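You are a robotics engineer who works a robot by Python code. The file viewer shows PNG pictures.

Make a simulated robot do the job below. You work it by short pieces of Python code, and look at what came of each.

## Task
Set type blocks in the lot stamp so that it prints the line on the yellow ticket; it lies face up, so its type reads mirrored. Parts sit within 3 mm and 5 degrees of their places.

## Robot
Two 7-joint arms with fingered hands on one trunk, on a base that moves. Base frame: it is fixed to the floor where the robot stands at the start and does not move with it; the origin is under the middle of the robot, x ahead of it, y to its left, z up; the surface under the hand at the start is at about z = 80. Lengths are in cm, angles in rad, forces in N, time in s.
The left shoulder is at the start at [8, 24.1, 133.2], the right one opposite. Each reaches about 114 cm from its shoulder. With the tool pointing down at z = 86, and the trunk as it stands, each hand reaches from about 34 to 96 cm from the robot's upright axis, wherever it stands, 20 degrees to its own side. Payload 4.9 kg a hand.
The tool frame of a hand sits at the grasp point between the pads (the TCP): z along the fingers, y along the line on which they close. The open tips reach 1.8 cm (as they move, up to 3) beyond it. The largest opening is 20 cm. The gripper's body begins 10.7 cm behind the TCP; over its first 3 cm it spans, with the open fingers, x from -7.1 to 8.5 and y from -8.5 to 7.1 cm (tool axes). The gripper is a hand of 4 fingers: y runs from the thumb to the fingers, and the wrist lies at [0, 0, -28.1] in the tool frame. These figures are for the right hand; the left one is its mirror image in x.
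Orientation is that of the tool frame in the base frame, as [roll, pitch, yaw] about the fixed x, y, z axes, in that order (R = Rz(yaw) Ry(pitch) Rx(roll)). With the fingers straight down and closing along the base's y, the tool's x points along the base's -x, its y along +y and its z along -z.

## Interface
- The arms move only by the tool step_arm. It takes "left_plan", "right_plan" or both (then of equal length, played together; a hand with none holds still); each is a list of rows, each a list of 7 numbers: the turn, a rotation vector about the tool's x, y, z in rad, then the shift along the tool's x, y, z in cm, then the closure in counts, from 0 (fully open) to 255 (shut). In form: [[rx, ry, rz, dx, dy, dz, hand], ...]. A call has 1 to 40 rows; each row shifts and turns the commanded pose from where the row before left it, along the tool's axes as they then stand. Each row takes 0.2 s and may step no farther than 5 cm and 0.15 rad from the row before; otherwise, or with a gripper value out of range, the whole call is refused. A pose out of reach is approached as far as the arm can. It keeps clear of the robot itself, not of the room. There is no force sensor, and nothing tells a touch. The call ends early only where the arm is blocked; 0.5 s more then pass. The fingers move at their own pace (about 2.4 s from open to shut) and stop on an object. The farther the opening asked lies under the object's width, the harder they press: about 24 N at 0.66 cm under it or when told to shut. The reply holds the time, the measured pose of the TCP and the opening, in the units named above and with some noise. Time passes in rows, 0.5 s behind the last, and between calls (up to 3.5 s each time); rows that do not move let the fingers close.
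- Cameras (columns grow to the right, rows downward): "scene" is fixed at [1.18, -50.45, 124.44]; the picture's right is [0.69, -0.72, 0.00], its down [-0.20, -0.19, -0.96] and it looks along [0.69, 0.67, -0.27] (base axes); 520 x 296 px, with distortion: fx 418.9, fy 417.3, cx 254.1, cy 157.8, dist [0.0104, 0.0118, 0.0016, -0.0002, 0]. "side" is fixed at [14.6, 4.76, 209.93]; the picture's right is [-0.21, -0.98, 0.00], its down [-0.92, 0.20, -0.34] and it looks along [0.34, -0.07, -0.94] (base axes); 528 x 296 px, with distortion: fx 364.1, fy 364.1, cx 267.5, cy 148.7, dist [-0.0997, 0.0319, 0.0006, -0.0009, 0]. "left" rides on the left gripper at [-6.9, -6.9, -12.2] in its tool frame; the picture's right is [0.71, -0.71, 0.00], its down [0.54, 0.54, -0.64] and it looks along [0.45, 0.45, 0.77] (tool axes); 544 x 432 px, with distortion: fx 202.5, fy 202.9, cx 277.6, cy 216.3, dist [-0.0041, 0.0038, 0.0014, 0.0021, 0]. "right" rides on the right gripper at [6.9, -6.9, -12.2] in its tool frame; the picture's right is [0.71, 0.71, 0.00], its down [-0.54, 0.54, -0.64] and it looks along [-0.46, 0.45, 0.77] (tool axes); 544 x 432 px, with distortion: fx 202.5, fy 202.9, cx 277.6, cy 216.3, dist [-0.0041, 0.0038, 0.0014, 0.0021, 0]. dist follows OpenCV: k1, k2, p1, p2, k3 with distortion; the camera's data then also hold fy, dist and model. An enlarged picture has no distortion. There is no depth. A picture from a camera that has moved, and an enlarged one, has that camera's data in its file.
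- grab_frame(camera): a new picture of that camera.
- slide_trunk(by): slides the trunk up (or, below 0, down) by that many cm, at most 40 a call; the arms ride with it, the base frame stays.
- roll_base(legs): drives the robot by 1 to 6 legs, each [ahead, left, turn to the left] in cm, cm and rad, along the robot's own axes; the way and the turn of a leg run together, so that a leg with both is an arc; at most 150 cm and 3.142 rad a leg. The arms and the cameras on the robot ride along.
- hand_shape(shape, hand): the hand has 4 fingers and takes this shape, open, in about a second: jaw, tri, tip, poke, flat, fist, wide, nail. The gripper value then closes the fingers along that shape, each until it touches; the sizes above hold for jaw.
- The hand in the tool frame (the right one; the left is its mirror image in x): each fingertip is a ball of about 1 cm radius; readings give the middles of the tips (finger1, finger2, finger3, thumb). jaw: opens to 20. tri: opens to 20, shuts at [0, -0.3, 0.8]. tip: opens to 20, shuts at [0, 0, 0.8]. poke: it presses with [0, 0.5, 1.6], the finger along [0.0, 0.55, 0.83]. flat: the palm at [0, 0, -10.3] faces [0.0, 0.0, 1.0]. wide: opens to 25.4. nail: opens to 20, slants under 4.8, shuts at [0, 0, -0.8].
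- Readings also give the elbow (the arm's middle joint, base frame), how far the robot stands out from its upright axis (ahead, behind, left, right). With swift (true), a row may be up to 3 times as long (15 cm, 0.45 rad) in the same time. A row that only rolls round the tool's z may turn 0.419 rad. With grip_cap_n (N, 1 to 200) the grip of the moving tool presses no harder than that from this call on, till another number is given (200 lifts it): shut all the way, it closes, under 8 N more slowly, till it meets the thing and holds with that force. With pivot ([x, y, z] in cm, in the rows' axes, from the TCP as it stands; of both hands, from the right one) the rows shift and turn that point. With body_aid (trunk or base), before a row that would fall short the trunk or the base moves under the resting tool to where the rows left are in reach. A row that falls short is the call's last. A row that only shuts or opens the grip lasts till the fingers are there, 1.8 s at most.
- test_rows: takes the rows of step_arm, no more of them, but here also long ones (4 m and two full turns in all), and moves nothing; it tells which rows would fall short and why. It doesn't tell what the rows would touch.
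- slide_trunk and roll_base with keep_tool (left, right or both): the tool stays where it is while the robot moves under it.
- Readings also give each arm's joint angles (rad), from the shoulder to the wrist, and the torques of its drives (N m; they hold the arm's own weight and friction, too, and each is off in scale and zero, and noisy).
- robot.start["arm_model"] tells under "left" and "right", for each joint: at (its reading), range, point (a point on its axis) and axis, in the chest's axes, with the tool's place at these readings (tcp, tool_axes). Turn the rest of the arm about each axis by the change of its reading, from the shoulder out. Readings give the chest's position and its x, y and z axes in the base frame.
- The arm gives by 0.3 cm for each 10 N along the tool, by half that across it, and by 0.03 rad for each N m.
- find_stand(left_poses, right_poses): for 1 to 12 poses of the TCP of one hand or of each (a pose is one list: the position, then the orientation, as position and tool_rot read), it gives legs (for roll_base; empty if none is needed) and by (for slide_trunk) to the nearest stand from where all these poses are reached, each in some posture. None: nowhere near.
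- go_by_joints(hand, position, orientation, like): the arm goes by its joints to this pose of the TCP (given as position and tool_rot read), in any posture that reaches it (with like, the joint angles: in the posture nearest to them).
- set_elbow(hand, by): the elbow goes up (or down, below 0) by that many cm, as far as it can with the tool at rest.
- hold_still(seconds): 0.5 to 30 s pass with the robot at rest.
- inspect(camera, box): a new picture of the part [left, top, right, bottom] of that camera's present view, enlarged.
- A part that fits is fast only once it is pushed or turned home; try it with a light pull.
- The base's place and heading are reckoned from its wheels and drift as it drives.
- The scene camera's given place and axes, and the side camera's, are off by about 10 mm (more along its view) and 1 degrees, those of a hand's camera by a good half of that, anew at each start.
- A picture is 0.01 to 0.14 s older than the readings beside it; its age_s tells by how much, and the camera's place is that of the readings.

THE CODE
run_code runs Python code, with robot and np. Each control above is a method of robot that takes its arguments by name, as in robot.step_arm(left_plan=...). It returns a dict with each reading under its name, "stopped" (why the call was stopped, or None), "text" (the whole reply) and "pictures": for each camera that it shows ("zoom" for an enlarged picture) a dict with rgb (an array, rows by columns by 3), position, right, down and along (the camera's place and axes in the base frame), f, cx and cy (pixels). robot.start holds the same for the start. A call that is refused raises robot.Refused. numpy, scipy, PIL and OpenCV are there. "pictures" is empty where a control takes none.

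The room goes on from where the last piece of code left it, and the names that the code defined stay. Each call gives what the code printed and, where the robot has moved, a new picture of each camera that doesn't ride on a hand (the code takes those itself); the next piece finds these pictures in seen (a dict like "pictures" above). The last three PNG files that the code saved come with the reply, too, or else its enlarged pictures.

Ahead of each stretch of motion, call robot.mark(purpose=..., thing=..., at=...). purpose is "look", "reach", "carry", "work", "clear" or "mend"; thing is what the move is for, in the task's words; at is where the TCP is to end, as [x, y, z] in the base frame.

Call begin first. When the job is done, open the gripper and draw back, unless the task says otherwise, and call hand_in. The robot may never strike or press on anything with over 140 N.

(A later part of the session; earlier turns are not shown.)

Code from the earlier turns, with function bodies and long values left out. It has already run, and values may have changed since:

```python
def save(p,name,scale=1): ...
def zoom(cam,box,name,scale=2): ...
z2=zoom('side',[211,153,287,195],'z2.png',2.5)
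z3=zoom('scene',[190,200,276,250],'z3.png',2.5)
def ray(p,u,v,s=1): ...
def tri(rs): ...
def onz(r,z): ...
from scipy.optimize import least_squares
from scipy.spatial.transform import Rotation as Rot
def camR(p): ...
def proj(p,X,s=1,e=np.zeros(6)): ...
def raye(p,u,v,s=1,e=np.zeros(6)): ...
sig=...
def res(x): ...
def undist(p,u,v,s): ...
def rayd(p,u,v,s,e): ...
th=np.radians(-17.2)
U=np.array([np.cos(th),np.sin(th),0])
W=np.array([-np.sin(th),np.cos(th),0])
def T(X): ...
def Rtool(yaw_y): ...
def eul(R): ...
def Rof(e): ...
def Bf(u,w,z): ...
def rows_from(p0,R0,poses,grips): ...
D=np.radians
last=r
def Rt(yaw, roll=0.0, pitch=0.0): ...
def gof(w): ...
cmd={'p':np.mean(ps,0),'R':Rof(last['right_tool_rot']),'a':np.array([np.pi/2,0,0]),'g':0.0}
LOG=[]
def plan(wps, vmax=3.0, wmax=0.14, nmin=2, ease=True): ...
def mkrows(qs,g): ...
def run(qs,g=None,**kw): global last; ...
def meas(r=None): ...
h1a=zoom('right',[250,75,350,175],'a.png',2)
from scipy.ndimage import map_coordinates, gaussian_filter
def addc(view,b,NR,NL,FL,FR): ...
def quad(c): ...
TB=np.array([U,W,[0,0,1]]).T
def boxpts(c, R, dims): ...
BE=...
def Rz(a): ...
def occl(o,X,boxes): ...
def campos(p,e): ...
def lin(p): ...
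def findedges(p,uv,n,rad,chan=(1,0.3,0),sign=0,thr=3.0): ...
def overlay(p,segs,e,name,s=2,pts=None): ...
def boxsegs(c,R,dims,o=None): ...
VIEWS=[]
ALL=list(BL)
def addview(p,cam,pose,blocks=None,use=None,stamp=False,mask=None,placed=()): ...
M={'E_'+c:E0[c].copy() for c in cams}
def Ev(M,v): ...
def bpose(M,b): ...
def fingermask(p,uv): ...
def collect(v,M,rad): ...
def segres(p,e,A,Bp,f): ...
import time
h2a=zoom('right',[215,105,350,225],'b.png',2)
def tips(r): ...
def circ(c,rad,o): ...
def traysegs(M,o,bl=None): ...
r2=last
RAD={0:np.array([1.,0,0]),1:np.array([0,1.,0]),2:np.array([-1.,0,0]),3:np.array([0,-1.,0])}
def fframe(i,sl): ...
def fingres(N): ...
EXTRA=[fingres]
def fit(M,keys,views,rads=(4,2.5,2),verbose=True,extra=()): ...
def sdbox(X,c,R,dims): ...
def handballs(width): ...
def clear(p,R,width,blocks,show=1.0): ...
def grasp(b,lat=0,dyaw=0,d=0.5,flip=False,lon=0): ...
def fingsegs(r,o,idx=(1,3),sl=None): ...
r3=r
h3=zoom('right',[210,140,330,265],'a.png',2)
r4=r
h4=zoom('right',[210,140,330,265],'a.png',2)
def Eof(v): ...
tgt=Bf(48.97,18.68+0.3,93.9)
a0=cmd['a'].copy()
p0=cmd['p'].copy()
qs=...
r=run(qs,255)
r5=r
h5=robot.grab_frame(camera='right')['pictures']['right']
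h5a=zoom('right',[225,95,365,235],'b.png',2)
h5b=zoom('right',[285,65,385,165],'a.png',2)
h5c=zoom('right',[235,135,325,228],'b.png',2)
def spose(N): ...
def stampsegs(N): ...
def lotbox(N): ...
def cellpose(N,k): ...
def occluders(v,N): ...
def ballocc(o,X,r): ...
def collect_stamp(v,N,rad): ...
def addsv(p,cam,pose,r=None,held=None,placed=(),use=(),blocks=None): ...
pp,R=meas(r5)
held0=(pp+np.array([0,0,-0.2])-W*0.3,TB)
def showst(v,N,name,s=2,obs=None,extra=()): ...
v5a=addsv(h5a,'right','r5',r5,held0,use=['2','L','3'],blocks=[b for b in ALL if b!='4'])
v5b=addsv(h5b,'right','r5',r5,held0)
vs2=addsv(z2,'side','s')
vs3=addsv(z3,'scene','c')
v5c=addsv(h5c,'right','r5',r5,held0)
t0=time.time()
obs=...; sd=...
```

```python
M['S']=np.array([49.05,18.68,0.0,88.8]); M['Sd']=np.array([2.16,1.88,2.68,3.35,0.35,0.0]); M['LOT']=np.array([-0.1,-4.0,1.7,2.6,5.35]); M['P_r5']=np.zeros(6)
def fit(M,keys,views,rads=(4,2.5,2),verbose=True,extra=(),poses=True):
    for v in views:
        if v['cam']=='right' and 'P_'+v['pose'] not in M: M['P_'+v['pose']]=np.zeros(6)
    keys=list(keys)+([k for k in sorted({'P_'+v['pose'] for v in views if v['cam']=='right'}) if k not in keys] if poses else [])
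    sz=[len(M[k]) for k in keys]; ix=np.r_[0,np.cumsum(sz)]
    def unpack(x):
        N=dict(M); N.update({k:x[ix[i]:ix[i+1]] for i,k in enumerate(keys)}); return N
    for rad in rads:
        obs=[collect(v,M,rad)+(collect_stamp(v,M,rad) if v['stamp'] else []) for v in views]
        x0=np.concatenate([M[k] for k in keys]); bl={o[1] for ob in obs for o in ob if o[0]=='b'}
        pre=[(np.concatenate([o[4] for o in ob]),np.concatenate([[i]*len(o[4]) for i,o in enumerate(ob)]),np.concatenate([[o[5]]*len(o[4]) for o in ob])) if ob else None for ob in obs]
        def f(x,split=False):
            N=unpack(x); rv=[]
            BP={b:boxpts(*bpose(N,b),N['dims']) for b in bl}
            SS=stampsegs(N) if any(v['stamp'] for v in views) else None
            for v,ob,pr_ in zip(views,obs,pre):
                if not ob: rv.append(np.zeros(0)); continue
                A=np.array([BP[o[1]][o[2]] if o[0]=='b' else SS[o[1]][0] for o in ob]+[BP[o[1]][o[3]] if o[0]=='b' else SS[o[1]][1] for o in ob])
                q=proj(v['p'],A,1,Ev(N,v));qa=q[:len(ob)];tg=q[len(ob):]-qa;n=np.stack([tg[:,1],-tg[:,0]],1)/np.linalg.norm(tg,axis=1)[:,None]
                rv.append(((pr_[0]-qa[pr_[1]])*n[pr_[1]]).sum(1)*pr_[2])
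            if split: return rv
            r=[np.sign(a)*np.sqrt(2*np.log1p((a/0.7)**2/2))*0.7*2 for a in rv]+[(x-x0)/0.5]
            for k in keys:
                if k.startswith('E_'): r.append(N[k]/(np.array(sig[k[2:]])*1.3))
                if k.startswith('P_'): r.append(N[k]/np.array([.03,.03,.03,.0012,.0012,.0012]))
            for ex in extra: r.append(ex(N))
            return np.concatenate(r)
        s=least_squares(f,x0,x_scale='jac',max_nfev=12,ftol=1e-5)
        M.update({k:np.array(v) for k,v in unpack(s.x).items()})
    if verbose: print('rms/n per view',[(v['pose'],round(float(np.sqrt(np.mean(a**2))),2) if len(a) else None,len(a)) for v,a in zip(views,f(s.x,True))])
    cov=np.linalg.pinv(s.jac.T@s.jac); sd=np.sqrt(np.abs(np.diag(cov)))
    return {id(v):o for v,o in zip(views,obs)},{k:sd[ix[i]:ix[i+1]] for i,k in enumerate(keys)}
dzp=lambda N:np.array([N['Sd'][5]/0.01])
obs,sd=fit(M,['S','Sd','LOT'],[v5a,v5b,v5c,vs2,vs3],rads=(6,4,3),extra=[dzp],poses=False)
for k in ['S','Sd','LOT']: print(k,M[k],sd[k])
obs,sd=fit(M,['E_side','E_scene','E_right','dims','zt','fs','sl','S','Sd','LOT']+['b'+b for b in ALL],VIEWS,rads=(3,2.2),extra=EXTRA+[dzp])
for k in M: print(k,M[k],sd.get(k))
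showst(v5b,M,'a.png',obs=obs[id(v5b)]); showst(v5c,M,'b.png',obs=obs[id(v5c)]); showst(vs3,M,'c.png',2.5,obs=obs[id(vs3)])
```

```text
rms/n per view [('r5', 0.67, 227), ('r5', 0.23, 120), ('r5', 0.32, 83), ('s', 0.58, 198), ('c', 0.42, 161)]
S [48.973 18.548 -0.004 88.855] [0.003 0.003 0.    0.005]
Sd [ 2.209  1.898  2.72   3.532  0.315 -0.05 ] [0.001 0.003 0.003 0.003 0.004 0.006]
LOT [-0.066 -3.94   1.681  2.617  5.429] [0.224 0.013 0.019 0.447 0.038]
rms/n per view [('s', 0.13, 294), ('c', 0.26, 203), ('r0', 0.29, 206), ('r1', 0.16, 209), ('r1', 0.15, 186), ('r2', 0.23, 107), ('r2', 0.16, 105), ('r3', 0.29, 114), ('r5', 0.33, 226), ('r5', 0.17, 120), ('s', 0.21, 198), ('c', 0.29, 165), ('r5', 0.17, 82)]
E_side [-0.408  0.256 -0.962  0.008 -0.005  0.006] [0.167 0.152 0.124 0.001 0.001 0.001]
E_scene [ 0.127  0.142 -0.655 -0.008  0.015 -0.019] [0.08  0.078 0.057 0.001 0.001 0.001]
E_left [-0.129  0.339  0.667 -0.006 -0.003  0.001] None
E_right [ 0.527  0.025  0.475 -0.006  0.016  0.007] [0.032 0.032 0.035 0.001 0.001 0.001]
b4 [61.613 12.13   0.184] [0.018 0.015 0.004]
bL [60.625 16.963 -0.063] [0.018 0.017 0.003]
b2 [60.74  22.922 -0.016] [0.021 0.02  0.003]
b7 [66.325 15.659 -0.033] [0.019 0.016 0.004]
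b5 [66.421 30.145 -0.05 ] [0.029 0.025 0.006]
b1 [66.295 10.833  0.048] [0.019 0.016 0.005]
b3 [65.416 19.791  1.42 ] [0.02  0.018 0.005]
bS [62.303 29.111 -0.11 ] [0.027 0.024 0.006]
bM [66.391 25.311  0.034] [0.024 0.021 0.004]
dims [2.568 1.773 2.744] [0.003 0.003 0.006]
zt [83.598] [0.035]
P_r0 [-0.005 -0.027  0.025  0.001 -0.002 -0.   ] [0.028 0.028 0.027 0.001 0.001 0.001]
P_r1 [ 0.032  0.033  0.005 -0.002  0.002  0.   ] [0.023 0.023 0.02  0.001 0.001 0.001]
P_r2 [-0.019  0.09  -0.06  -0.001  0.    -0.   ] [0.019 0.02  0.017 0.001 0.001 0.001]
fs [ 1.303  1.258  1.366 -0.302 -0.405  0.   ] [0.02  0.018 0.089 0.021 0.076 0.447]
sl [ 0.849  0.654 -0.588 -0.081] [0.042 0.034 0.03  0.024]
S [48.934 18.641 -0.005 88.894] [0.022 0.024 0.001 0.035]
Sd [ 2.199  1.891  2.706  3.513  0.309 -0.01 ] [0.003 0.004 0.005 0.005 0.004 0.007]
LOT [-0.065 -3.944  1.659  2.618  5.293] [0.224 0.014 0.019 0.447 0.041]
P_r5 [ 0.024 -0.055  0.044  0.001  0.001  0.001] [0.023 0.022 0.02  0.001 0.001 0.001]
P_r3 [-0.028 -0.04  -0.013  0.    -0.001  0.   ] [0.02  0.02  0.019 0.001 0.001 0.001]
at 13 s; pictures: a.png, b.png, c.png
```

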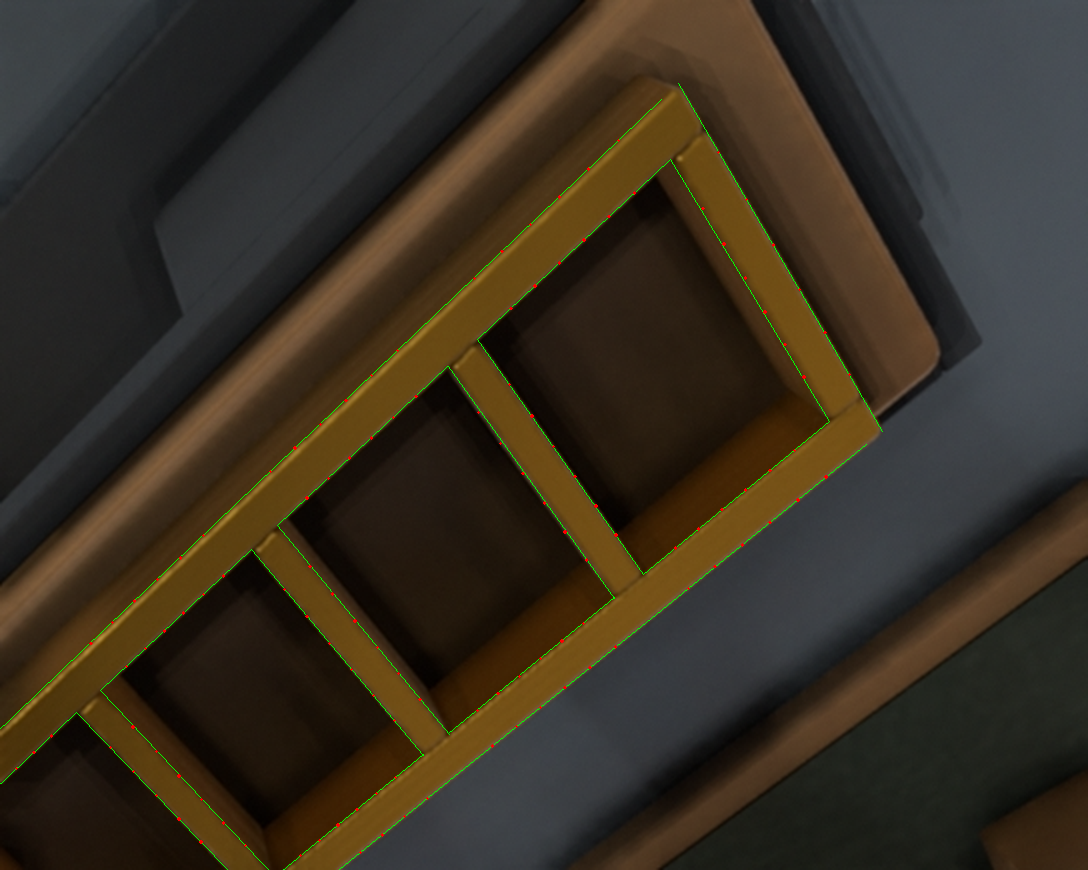

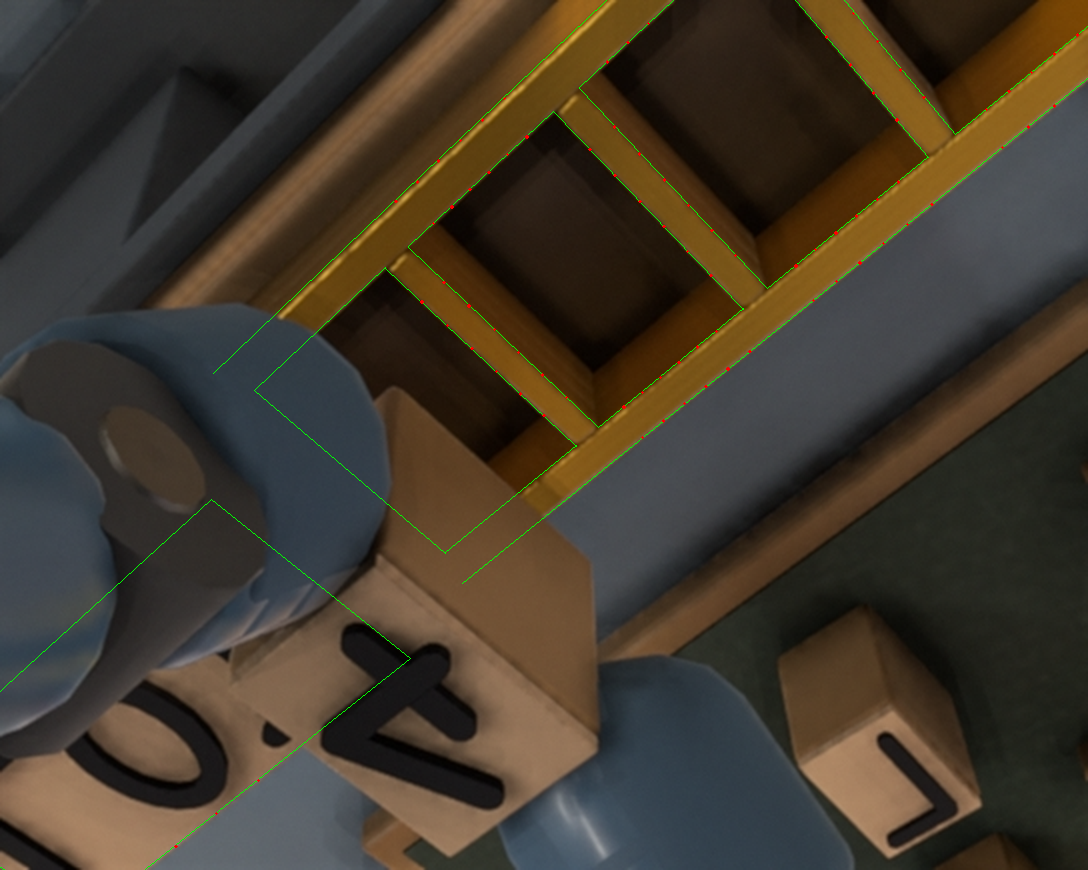

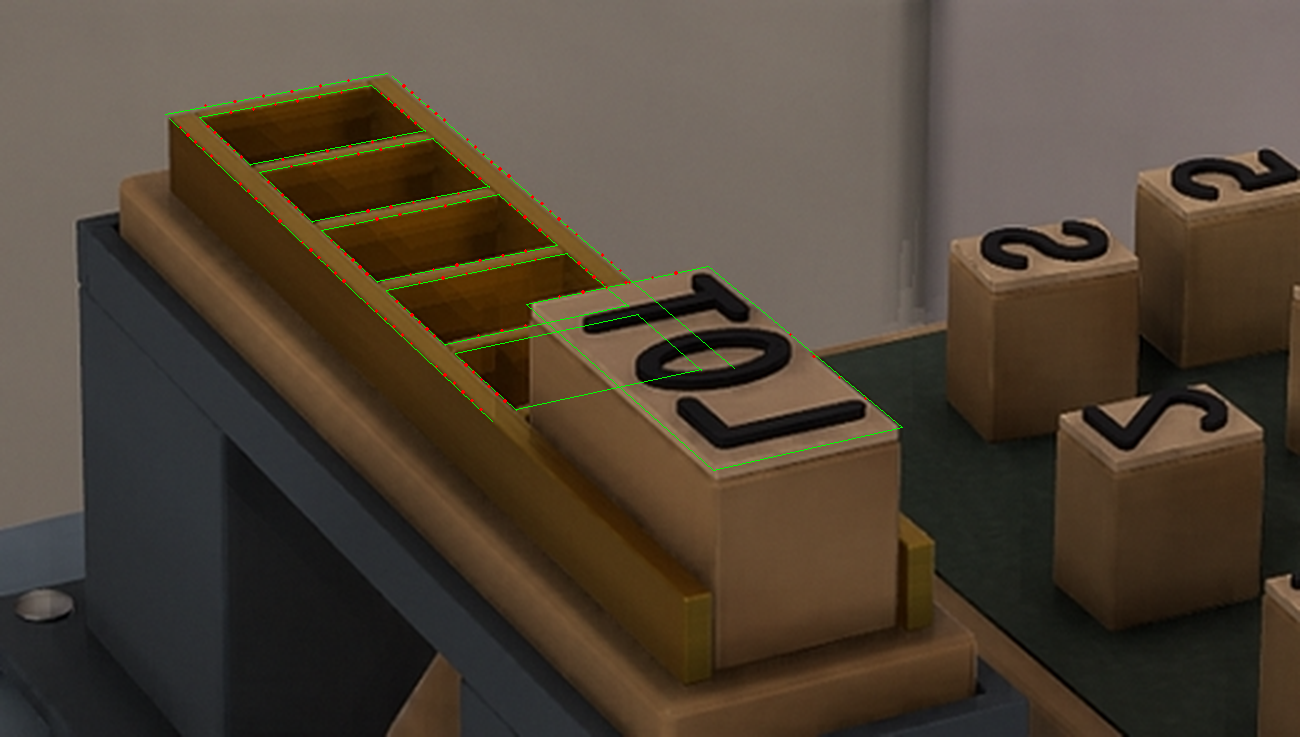

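```python
def blocksegs(c,R,dm):
    Lt,Wt,H,Lb,Wb,Lv,Wv=dm; sg=((1,1),(1,-1),(-1,-1),(-1,1))
    top=[np.array([a*Lt/2,b*Wt/2,0]) for a,b in sg]; bot=[np.array([a*Lb/2,b*Wb/2,-H]) for a,b in sg]
    out=[(top[i],top[(i+1)%4]) for i in range(4)]+[(bot[i],bot[(i+1)%4]) for i in range(4)]+[(np.array([a*Lv/2,b*Wv/2,-0.15]),np.array([a*Lv/2,b*Wv/2,-H])) for a,b in sg]
    return c+np.array(out)@R.T
# class-wise block sizes from the tray views
M['dm']=np.array([2.55,1.75,2.75,2.58,1.78,2.57,1.77])
tv=[v for v in VIEWS if v['use']!=[]]
tobs=[collect(v,M,2) for v in tv]; KE={(a,b):k for k,(a,b,_,_) in enumerate(BE)}
def f(x):
    N=dict(M); N['dm']=x[:7]; N['zt']=x[7:8]
    for i,b in enumerate(ALL): N['b'+b]=x[8+3*i:11+3*i]
    SG={b:blocksegs(*bpose(N,b),N['dm']) for b in ALL}; r=[]
    for v,ob in zip(tv,tobs):
        for o in ob:
            sgm=SG[o[1]][KE[(o[2],o[3])]]; r.append(segres(v['p'],Ev(N,v),sgm[0],sgm[1],o[4])*o[5])
    return np.concatenate(r+[[(x[3]-x[5])/0.1,(x[4]-x[6])/0.1]])
x0=np.r_[M['dm'],M['zt'],np.concatenate([M['b'+b] for b in ALL])]
s=least_squares(f,x0,loss='soft_l1',f_scale=0.4,x_scale='jac',max_nfev=8); print(np.sqrt(np.mean(f(x0)**2)),np.sqrt(np.mean(s.fun**2)),s.x[:8],(s.x-x0)[8:].reshape(-1,3)[:3])
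dmfit=s.x[:8].copy()
c7=zoom('scene',[200,189,262,224],'a.png',2.5)
h5d=zoom('right',[236,160,312,232],'b.png',2)
l5=zoom('left',[390,0,500,85],'c.png',2)
```

```text
0.31701270058993003 0.23026627933802246 [ 2.578  1.778  2.741  2.566  1.765  2.55   1.781 83.593] [[-0.002  0.001  0.001]
 [-0.002 -0.    -0.   ]
 [-0.003 -0.001 -0.001]]
a.png {'position': [1.18, -50.45, 124.44], 'right': [0.6926, -0.7213, 0.0], 'down': [-0.1973, -0.1895, -0.9618], 'along': [0.6938, 0.6662, -0.2736], 'f': 3515.5, 'cx': 453.4, 'cy': -262.2, 'age_s': 0.135, 'rgb': (295, 520, 3)}
b.png {'position': [47.65, 12.24, 106.23], 'right': [0.8767, 0.481, -0.0042], 'down': [0.3716, -0.6717, 0.641], 'along': [0.3055, -0.5635, -0.7676], 'f': 1224.4, 'cx': 294.4, 'cy': 340.3, 'age_s': 0.126, 'rgb': (435, 544, 3)}
c.png {'position': [70.25, 19.93, 131.37], 'right': [-0.7076, -0.7066, 0.002], 'down': [-0.5405, 0.5433, 0.6423], 'along': [-0.455, 0.4534, -0.7664], 'f': 1012.6, 'cx': -558.1, 'cy': 1084.3, 'age_s': 0.111, 'rgb': (435, 544, 3)}
at 13 s; pictures: a.png, b.png, c.png
```

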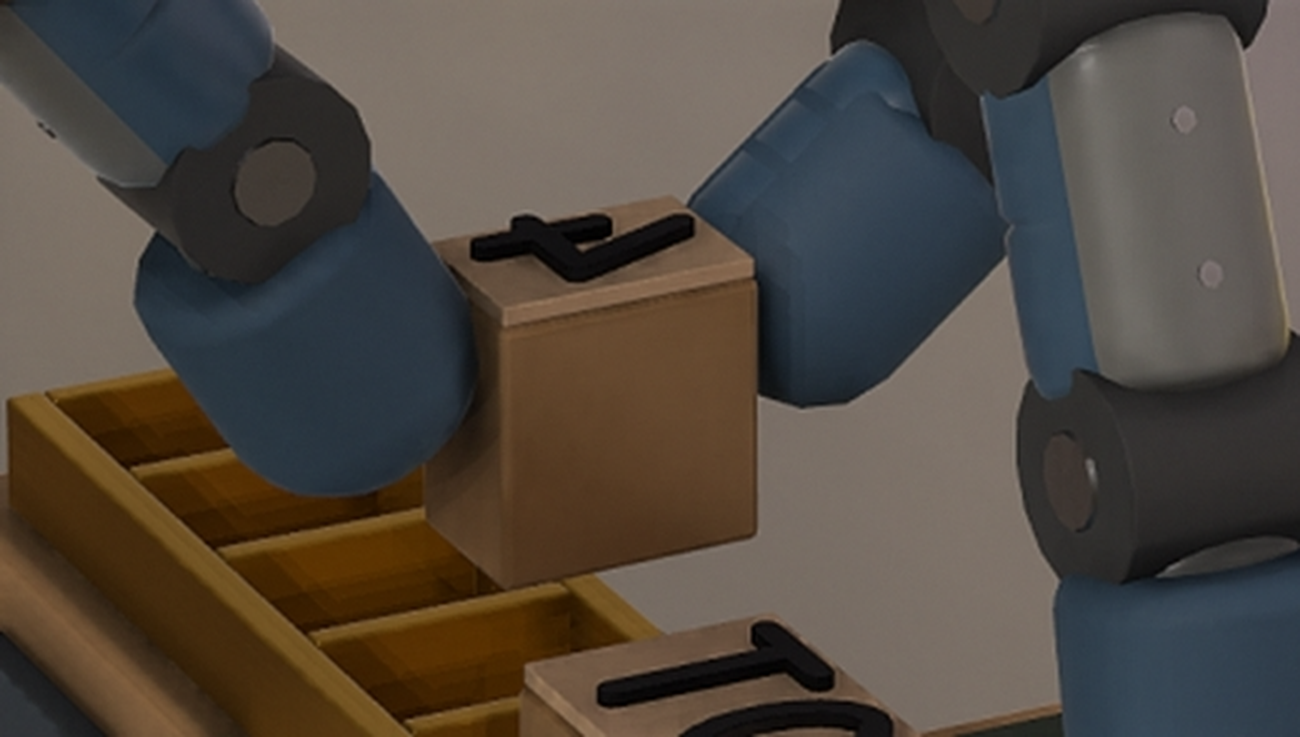

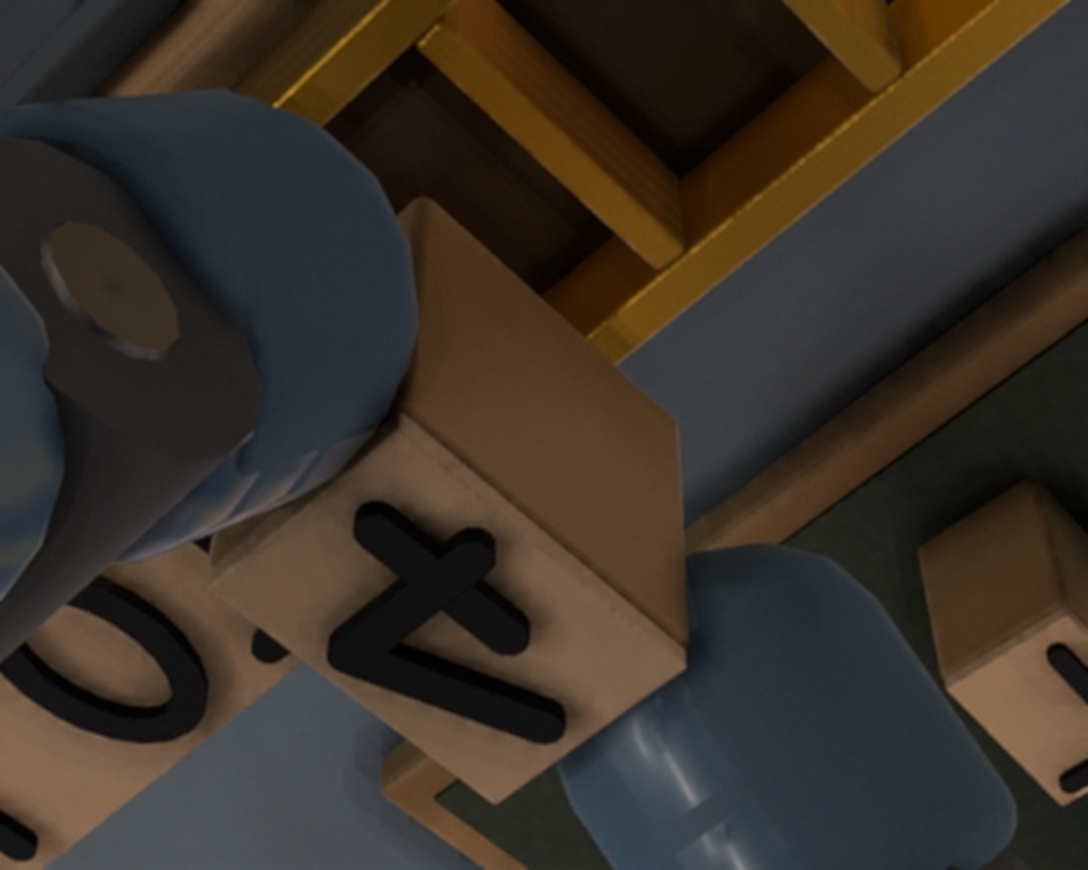

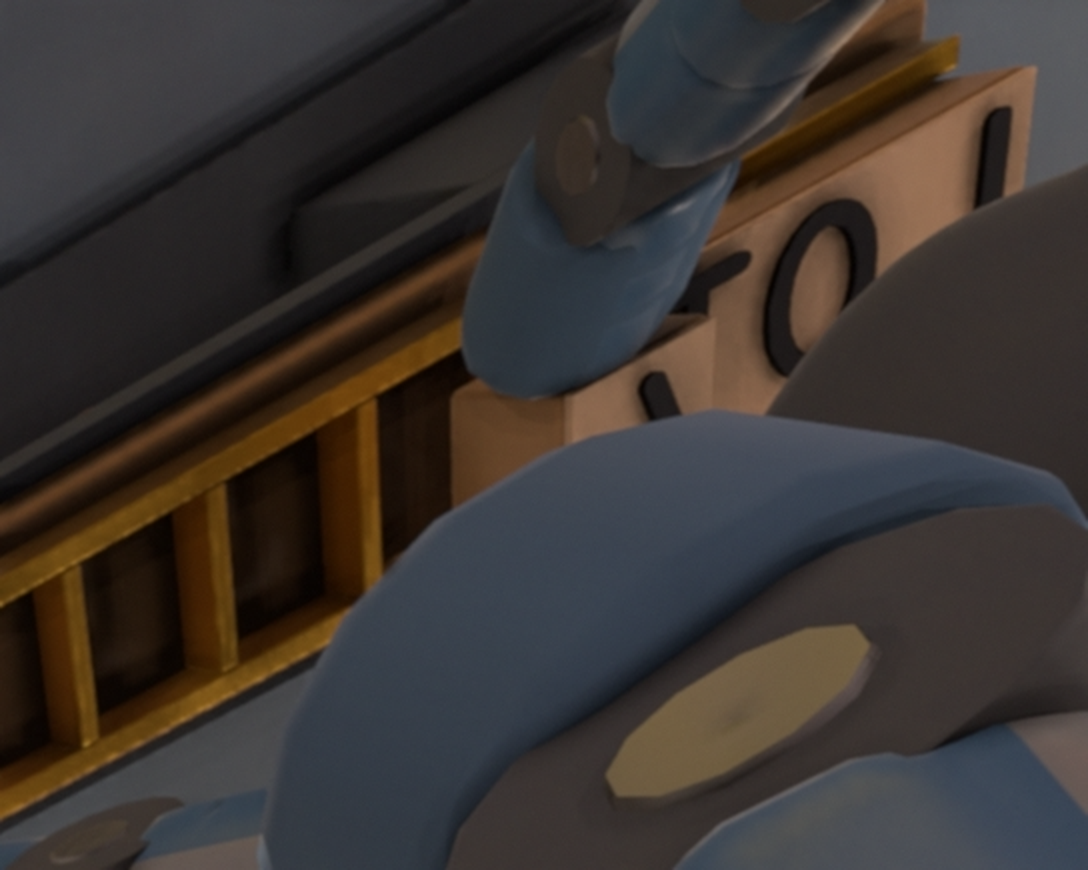

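```python
DM=dmfit[:7].copy()
def cedges(p,uv,n,rad,thr=5):
    g=lin(p); ts=np.arange(-rad-1,rad+1.01,0.25); tg=np.stack([-n[:,1],n[:,0]],1); pr=0
    for k in (-2,-1,0,1,2):
        P=uv[:,None,:]+ts[None,:,None]*n[:,None,:]+k*tg[:,None,:]
        pr=pr+np.stack([map_coordinates(g[...,c],[P[...,1],P[...,0]],order=1,mode='nearest') for c in range(3)],-1)/5
    d=np.linalg.norm(pr[:,4:]-pr[:,:-4],axis=-1); tt=ts[2:-2]
    i=np.argmax(d*np.exp(-0.5*(tt/(1.3*rad))**2),1); off=np.zeros(len(uv)); ok=np.zeros(len(uv),bool)
    for j in range(len(uv)):
        a=i[j]
        if a<2 or a>len(tt)-3 or d[j,a]<thr: continue
        sl=slice(max(0,a-6),a+7); wv=np.clip(d[j,sl]-0.5*d[j,a],0,None); off[j]=(wv*tt[sl]).sum()/wv.sum(); ok[j]=True
    H,Wd=g.shape[:2]; ok&=(uv[:,0]>4)&(uv[:,0]<Wd-5)&(uv[:,1]>4)&(uv[:,1]<H-5)
    return uv+off[:,None]*n,ok
def woodish(p,uv):
    g=lin(p); c=np.stack([map_coordinates(g[...,k],[uv[:,1],uv[:,0]],order=1,mode='nearest') for k in range(3)],1)
    return (c[:,0]>1.35*c[:,2])&(c[:,0]>1.15*c[:,1])&(c[:,2]>0.27*c[:,0])&(c[:,0]>30)
def fitheld(views,c0,R0,rads=(8,5,3,2),boxes=(),prior=(0.3,0.08)):
    x=np.zeros(6); pose=lambda x:(c0+x[:3],Rot.from_rotvec(x[3:]).as_matrix()@R0)
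    for rad in rads:
        c,R=pose(x); SG=blocksegs(c,R,DM); ob=[]
        for vi,(p,e) in enumerate(views):
            o=campos(p,e); cen=proj(p,c-R[:,2]*1.4,1,e)[0]
            for k,(a,b,f1,f2) in enumerate(BE):
                A,Bq=SG[k]; cosv=[(o-A)@R[:,f[0]]*f[1]/np.linalg.norm(o-A) for f in (f1,f2)]
                if not(max(cosv)>0.1 and min(cosv)<0): continue
                t=np.linspace(0.08,0.92,16); X=A+t[:,None]*(Bq-A); q=proj(p,SG[k],1,e); tg=q[1]-q[0]; n=np.array([tg[1],-tg[0]])/np.linalg.norm(tg)
                if (q[0]-cen)@n<0: n=-n
                uv=proj(p,X,1,e); f,ok=cedges(p,uv,np.tile(n,(len(t),1)),rad)
                ok&=woodish(p,f-2.5*n)&woodish(p,f-5*n)
                if len(boxes): ok&=~occl(o,X,boxes)
                if ok.sum()>=3: ob.append((vi,k,f[ok]))
        def fr(x):
            SG=blocksegs(*pose(x),DM)
            r=np.concatenate([segres(*views[vi],SG[k][0],SG[k][1],f) for vi,k,f in ob])
            return np.r_[np.sign(r)*np.sqrt(2*np.log1p((r/0.5)**2/2))*0.5*2,x[:3]/prior[0],x[3:]/prior[1]]
        s=least_squares(fr,x,x_scale=[.1,.1,.1,.05,.05,.05]); x=s.x
    SG=blocksegs(*pose(x),DM)
    print(' edges',[(vi,k,len(f),round(float(np.median(segres(*views[vi],SG[k][0],SG[k][1],f))),2)) for vi,k,f in ob])
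    print(' sd',np.sqrt(np.diag(np.linalg.inv(s.jac.T@s.jac))))
    return (*pose(x),ob)
def showheld(views,c,R,ob,names,scales,extra=()):
    for vi,((p,e),nm,s) in enumerate(zip(views,names,scales)):
        o=campos(p,e); SG=blocksegs(c,R,DM); sg=[(SG[k][0],SG[k][1],(0,255,255)) for k,(a,b,f1,f2) in enumerate(BE) if any((o-SG[k][0])@R[:,f[0]]*f[1]>0 for f in (f1,f2))]
        pts=[f for v,k,f in ob if v==vi]
        overlay(p,sg+[(a,b) for a,b,_ in stampsegs(M).values()]+list(extra),e,nm,s,pts=np.concatenate(pts) if pts else None)
def report(c,R,k):
    cc,Rs=cellpose(M,k); bot=c-R[:,2]*DM[2]; d=(bot-cc)@Rs; rv=np.degrees(Rot.from_matrix(Rs.T@R).as_rotvec())
    print(' bottom vs cell (u,w,z)',d,'top',(c-cc)@Rs,'tilt about u,w, yaw deg',rv); return d,rv
pp,Rr=meas(r5)
hv=[(h5d,M['E_right']+M['P_r5']),(c7,M['E_scene'])]
c,R,ob=fitheld(hv,pp+np.array([0,0,-0.2])-W*0.25+U*0.05,TB); report(c,R,0); showheld(hv,c,R,ob,['a.png','b.png'],[2,2.5])
print('in tool',(c-pp)@Rr)
c_,R_,ob_=fitheld(hv[:1],c,R); report(c_,R_,0)
```

```text
edges [(0, 0, 16, 0.78), (0, 1, 16, 0.1), (0, 7, 16, -0.08), (0, 8, 16, -0.28), (1, 0, 13, -0.58), (1, 3, 6, 0.3), (1, 5, 16, 0.13), (1, 6, 16, 0.5), (1, 9, 16, -0.47), (1, 11, 3, -0.81)]
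 sd [0.003 0.003 0.002 0.002 0.002 0.002]
 bottom vs cell (u,w,z) [0.07  0.152 2.148] top [0.045 0.114 4.889] tilt about u,w, yaw deg [ 0.791 -0.528 -0.029]
in tool [-0.365  0.06   0.057]
 edges [(0, 0, 16, 0.15), (0, 1, 16, -0.04), (0, 7, 16, 0.14), (0, 8, 16, 0.07)]
 sd [0.013 0.025 0.028 0.004 0.003 0.002]
 bottom vs cell (u,w,z) [0.08  0.15  2.158] top [0.045 0.121 4.899] tilt about u,w, yaw deg [ 0.621 -0.729 -0.077]
at 13 s; pictures: a.png, b.png
```

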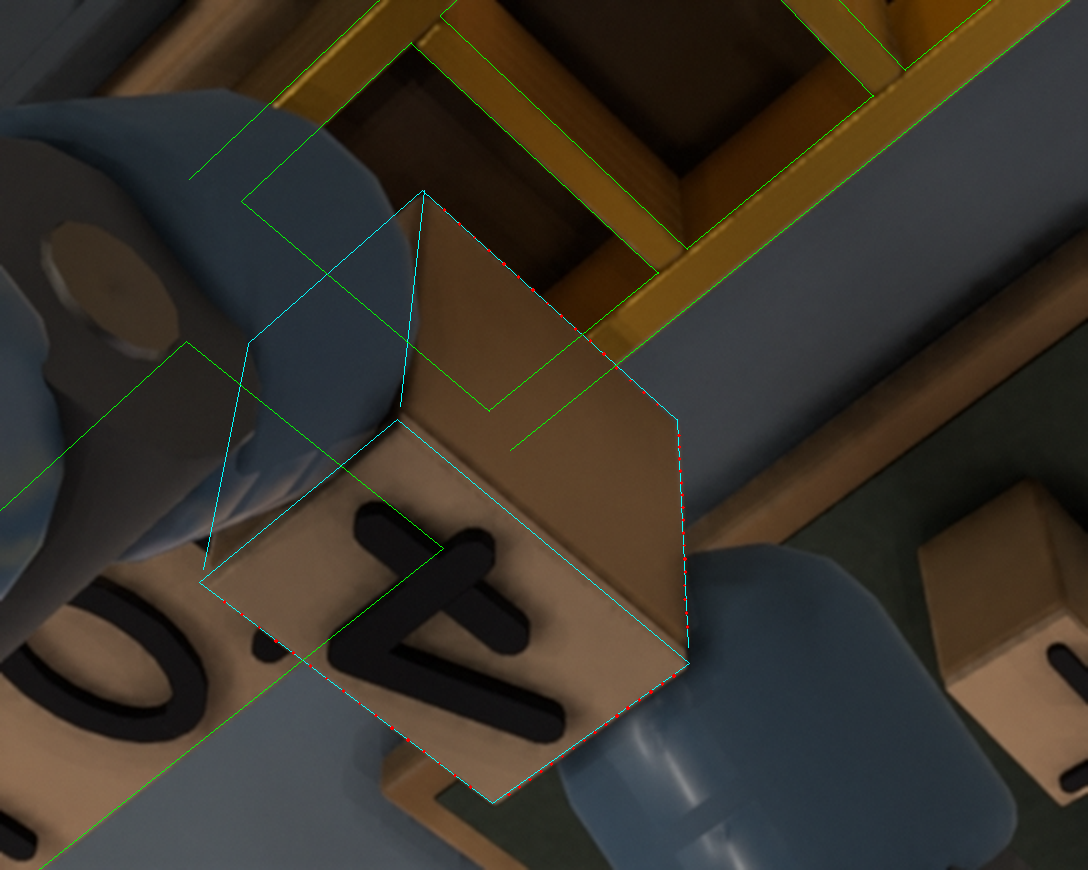

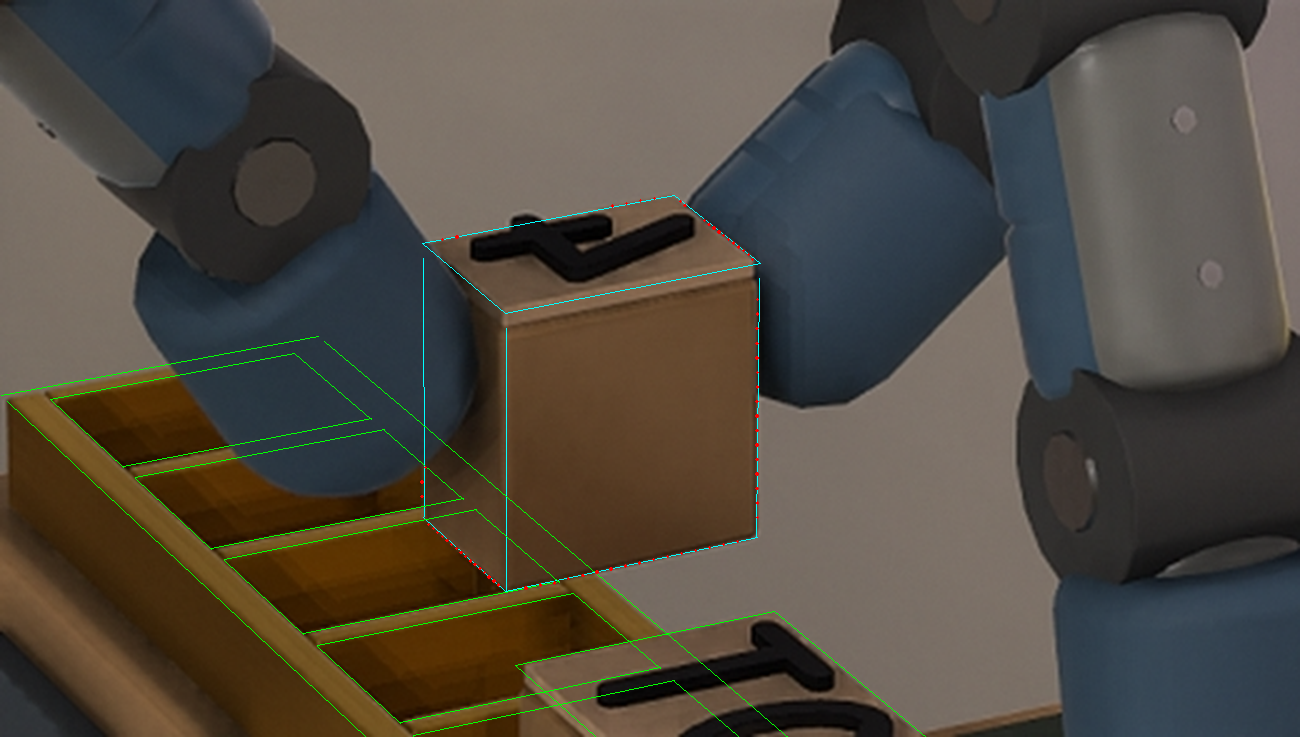

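```python
def aof(R,near):
    f=lambda a:Rot.from_matrix(Rt(*a).T@R).as_rotvec()
    return least_squares(f,near).x
def target(c,R,k,h,base,flip=False,off=(0,0),rotgain=1.0):
    # tool pose that puts the block's foot h above the rim of cell k
    cc,Rs=cellpose(M,k); bot=c-R[:,2]*DM[2]; dR=Rot.from_rotvec(Rot.from_matrix(Rs@R.T).as_rotvec()*rotgain).as_matrix()
    p,Rb=base; return cc+Rs@np.array([off[0],off[1],h])+dR@(p-bot),aof(dR@Rb,cmd['a'])
def boxaround(cam,X,e,half):
    p=robot.grab_frame(camera=cam)['pictures'][cam]; q=proj(p,X,1,e)[0]; return [int(q[0]-half[0]),int(q[1]-half[1]),int(q[0]+half[0]),int(q[1]+half[1])]
def snap(cam,box):
    return robot.inspect(camera=cam,box=box)['pictures']['zoom']
NP=[10]
def look(k,cT,RT,placed,scene=True,rads=(6,4,2.5,2),flip=False):
    # cT,RT: held block in the tool frame (guess). Returns its pose, after tying the hand camera to the stamp.
    NP[0]+=1; pose=f'r{NP[0]}'; pp,Rr=meas(); c0=pp+Rr@cT; R0=Rr@RT
    hA=snap('right',[236,156,316,232]); 
    p=robot.grab_frame(camera='right')['pictures']['right']
    cs,Rs=spose(M); q=proj(p,np.array([cs+Rs@np.array([a,b,0]) for a in (-1.8,1.8) for b in (-1.2,10.2)]),1,M['E_right'])
    lo=np.clip(q.min(0)-4,0,[543,431]);hi=np.clip(q.max(0)+4,0,[543,431]); hB=snap('right',[int(lo[0]),int(lo[1]),int(hi[0]),int(hi[1])])
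    vs=[dict(p=x,cam='right',pose=pose,blocks=[],use=[],stamp=True,mask=None,placed=list(placed),r=last,held=(c0,R0)) for x in (hA,hB)]
    M['P_'+pose]=np.zeros(6); obs,sd=fit(M,[],vs,rads=(5,2.5,2)); e=M['E_right']+M['P_'+pose]; print(' P',M['P_'+pose])
    hv=[(hA,e)]
    if scene: hv.append((snap('scene',boxaround('scene',c0-[0,0,1.5],M['E_scene'],(31,18))),M['E_scene']))
    bx=occluders(dict(placed=placed),M)
    c,R,ob=fitheld(hv,c0,R0,rads=rads,boxes=bx); report(c,R,k); showheld(hv,c,R,ob,['a.png','b.png'],[2,2.5]); showst(vs[1],M,'c.png',obs=obs[id(vs[1])] or None)
    print(' in tool',(c-pp)@Rr)
    return c,R,(c-pp)@Rr,Rr.T@R,vs,hv
cT,RT=(c-pp)@Rr,Rr.T@R
pt,at=target(c,R,0,0.22,meas()); print(T(pt),np.degrees(at)-[np.degrees(th),0,0])
r=run(plan([(pt+[0,0,0.7],at),(pt,at)],vmax=0.9),255)
c,R,cT,RT,vs,hv=look(0,cT,RT,[])
```

```text
[48.869 19.006 91.908] [ 0.917 -0.951  0.75 ]
rows 5 t 13.9 stopped None | meas [48.866 18.937 91.98 ] err(T) [-0.003 -0.069  0.072] rot err deg [-0.084  0.036  0.091] w 2.37
 tips [[11.68, 0.0, 0.61], [0.0, 2.1, 0.74], [-11.61, 0.0, 0.53], [0.02, -2.01, 0.72]] 
 joints [0.407, 1.339, -1.707, 1.99, 1.316, -1.553, 1.887] torq [-0.34, 27.64, 14.84, 4.73, -0.03, 0.16, 0.23] elbow [49.12, -37.59, 122.53] trunk [-35.0, 49.0]
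rms/n per view [('r11', 0.2, 27), ('r11', 0.36, 90)]
 P [ 0.092  0.046 -0.047 -0.001  0.002  0.   ]
 edges [(0, 1, 3, 0.02), (1, 0, 11, 0.02), (1, 6, 14, -0.03)]
 sd [0.125 0.08  0.079 0.02  0.054 0.032]
 bottom vs cell (u,w,z) [-0.057 -0.054  0.239] top [-0.083 -0.012  2.98 ] tilt about u,w, yaw deg [-0.878 -0.564 -0.229]
 in tool [-0.306 -0.018  0.111]
at 14 s; pictures: scene, side, a.png, b.png, c.png
```

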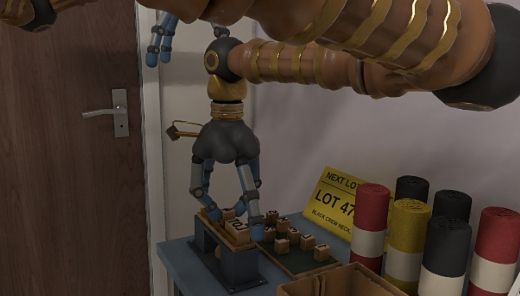

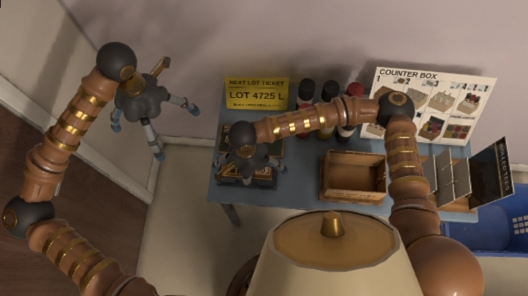

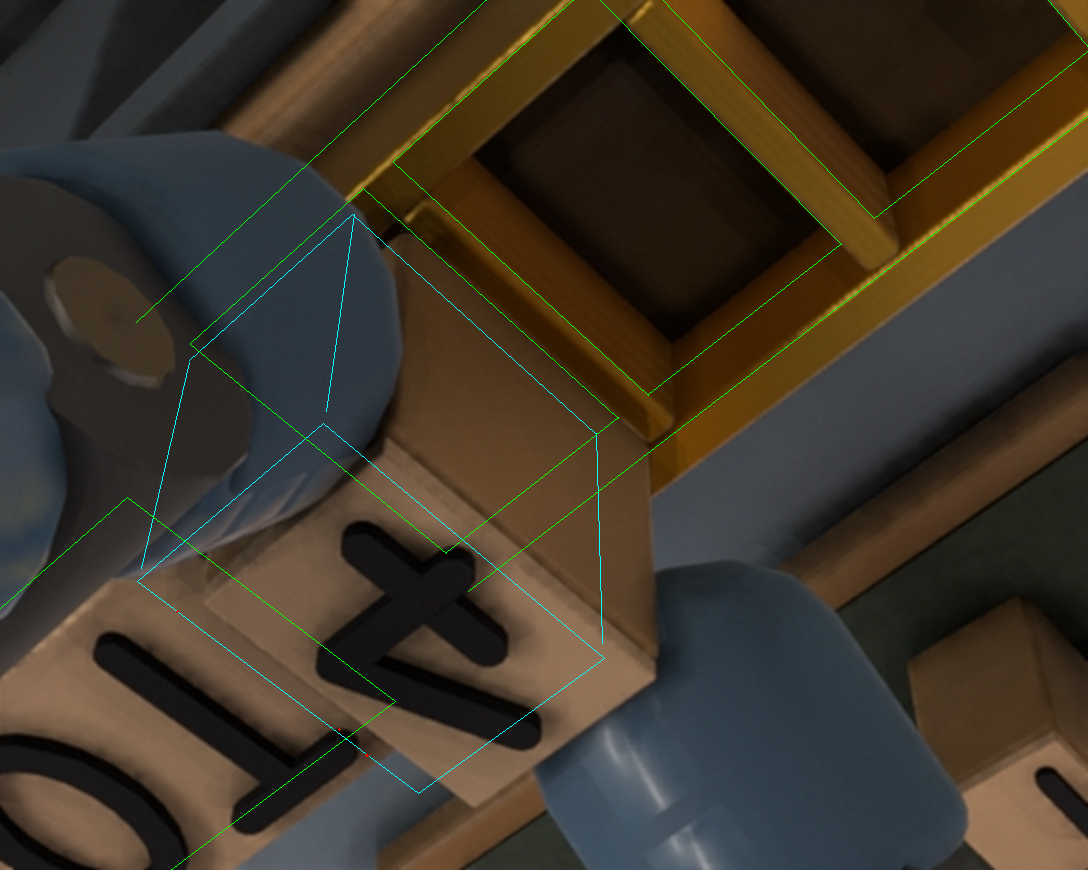

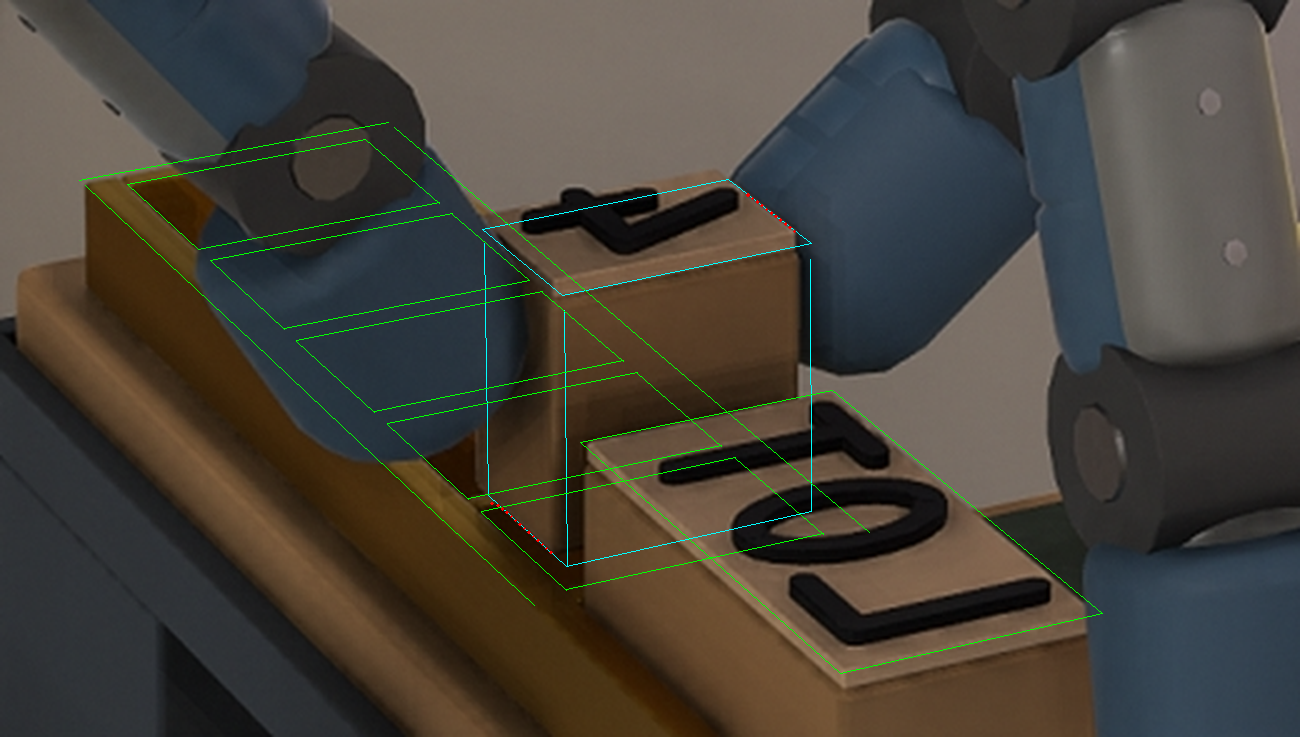

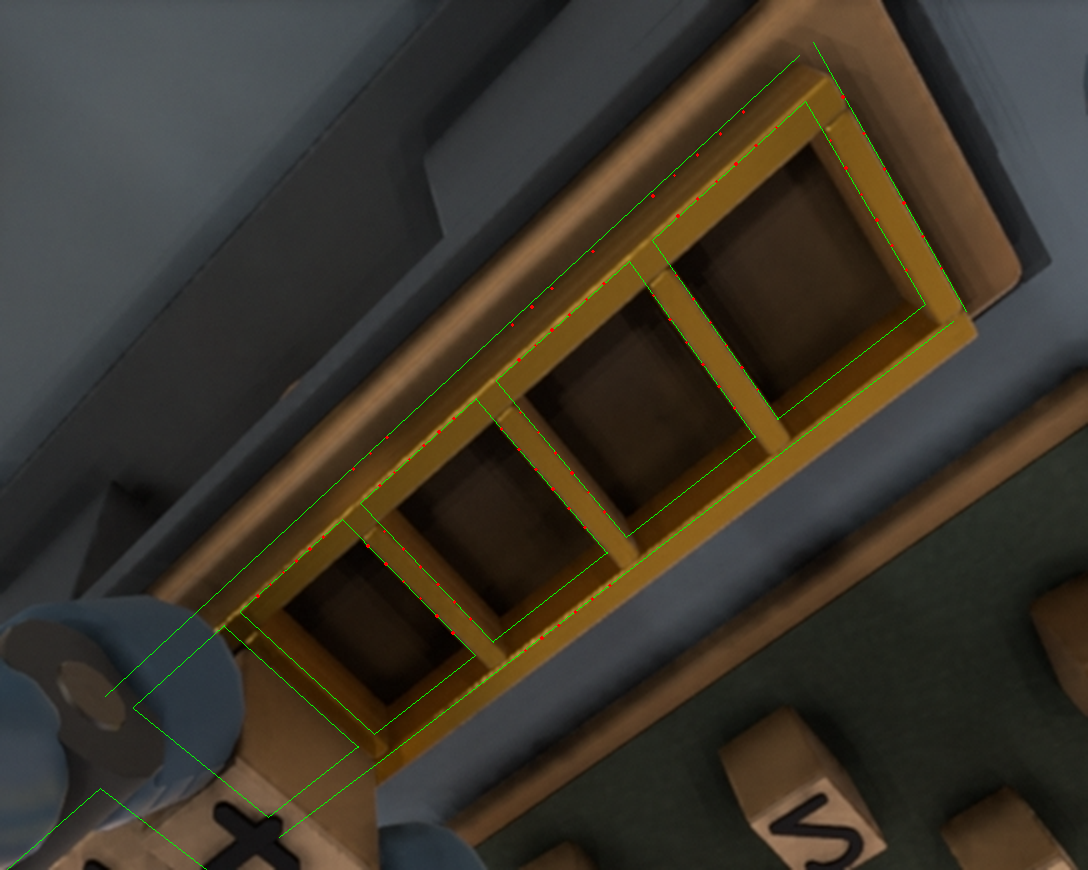

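```python
def camintool(p,r):
    pp,Rr=meas(r); return (np.array(p['position'])-pp)@Rr, np.degrees(Rot.from_matrix(Rr.T@camR(p)).as_rotvec())
for nm,p,r_ in [('h1a',h1a,LOG[0]),('h2a',h2a,r2),('h3',h3,r3),('h4',h4,r4),('h5d',h5d,r5),('hA',hv[0][0],last),('hB',vs[1]['p'],last)]:
    print(nm,*camintool(p,r_),p['f'],p['cx'],p['cy'],p['age_s'])
print(M['E_right'])
print({k:v for k,v in hv[0][0].items() if k not in('rgb','_g')})
```

```text
h1a [  6.807  -6.946 -12.262] [-37.903 -15.77   43.211] 878.0 175.7 614.1 0.126
h2a [  6.902  -6.974 -12.129] [-37.912 -15.645  43.185] 732.8 255.0 403.7 0.118
h3 [  7.019  -6.739 -12.179] [-37.973 -15.68   43.042] 704.7 299.0 265.9 0.128
h4 [  6.855  -6.963 -12.309] [-37.871 -15.684  43.064] 704.7 299.0 265.9 0.121
h5d [  6.734  -6.955 -12.385] [-37.8   -15.602  43.073] 1224.4 294.4 340.3 0.126
hA [  6.958  -6.799 -12.225] [-37.841 -15.646  43.057] 1159.3 281.6 345.3 0.137
hB [  6.958  -6.799 -12.225] [-37.841 -15.646  43.057] 610.1 164.7 445.0 0.137
[ 0.527  0.025  0.475 -0.006  0.016  0.007]
{'position': array([ 47.91,  12.38, 104.17]), 'right': array([ 0.877,  0.48 , -0.019]), 'down': array([ 0.378, -0.665,  0.644]), 'along': array([ 0.296, -0.572, -0.765]), 'f': 1159.3, 'cx': 281.6, 'cy': 345.3, 'age_s': 0.137}
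at 14 s; pictures: none, as the robot has not moved
```

```python
print(np.array([r['left_position'] for r in LOG])); print(np.array([r['left_tool_rot'] for r in LOG])); print(np.array([r['chest position'] for r in LOG]))
print([r['robot x, y, heading'] for r in LOG])
print(robot.grab_frame(camera='left')['pictures']['left']['position'])
```

```text
[[ 63.4   26.81 119.27]
 [ 63.41  26.82 119.28]
 [ 63.4   26.82 119.27]
 [ 63.4   26.82 119.27]
 [ 63.41  26.81 119.27]
 [ 63.4   26.84 119.26]]
[[ 3.141 -0.001  3.141]
 [ 3.141 -0.001  3.141]
 [ 3.141 -0.001  3.141]
 [ 3.141 -0.001  3.141]
 [ 3.141 -0.001  3.141]
 [ 3.141 -0.001  3.141]]
[[  0.64   0.16 133.47]
 [  0.65   0.01 133.18]
 [  0.75  -0.01 133.16]
 [  0.75  -0.01 133.16]
 [  0.64   0.26 133.41]
 [  0.64   0.27 133.41]]
[[0.34, 0.06, -0.002], [0.34, 0.06, -0.002], [0.34, 0.06, -0.002], [0.34, 0.06, -0.002], [0.34, 0.06, -0.002], [0.34, 0.06, -0.002]]
[ 70.24  19.96 131.36]
at 14 s; pictures: none, as the robot has not moved
```

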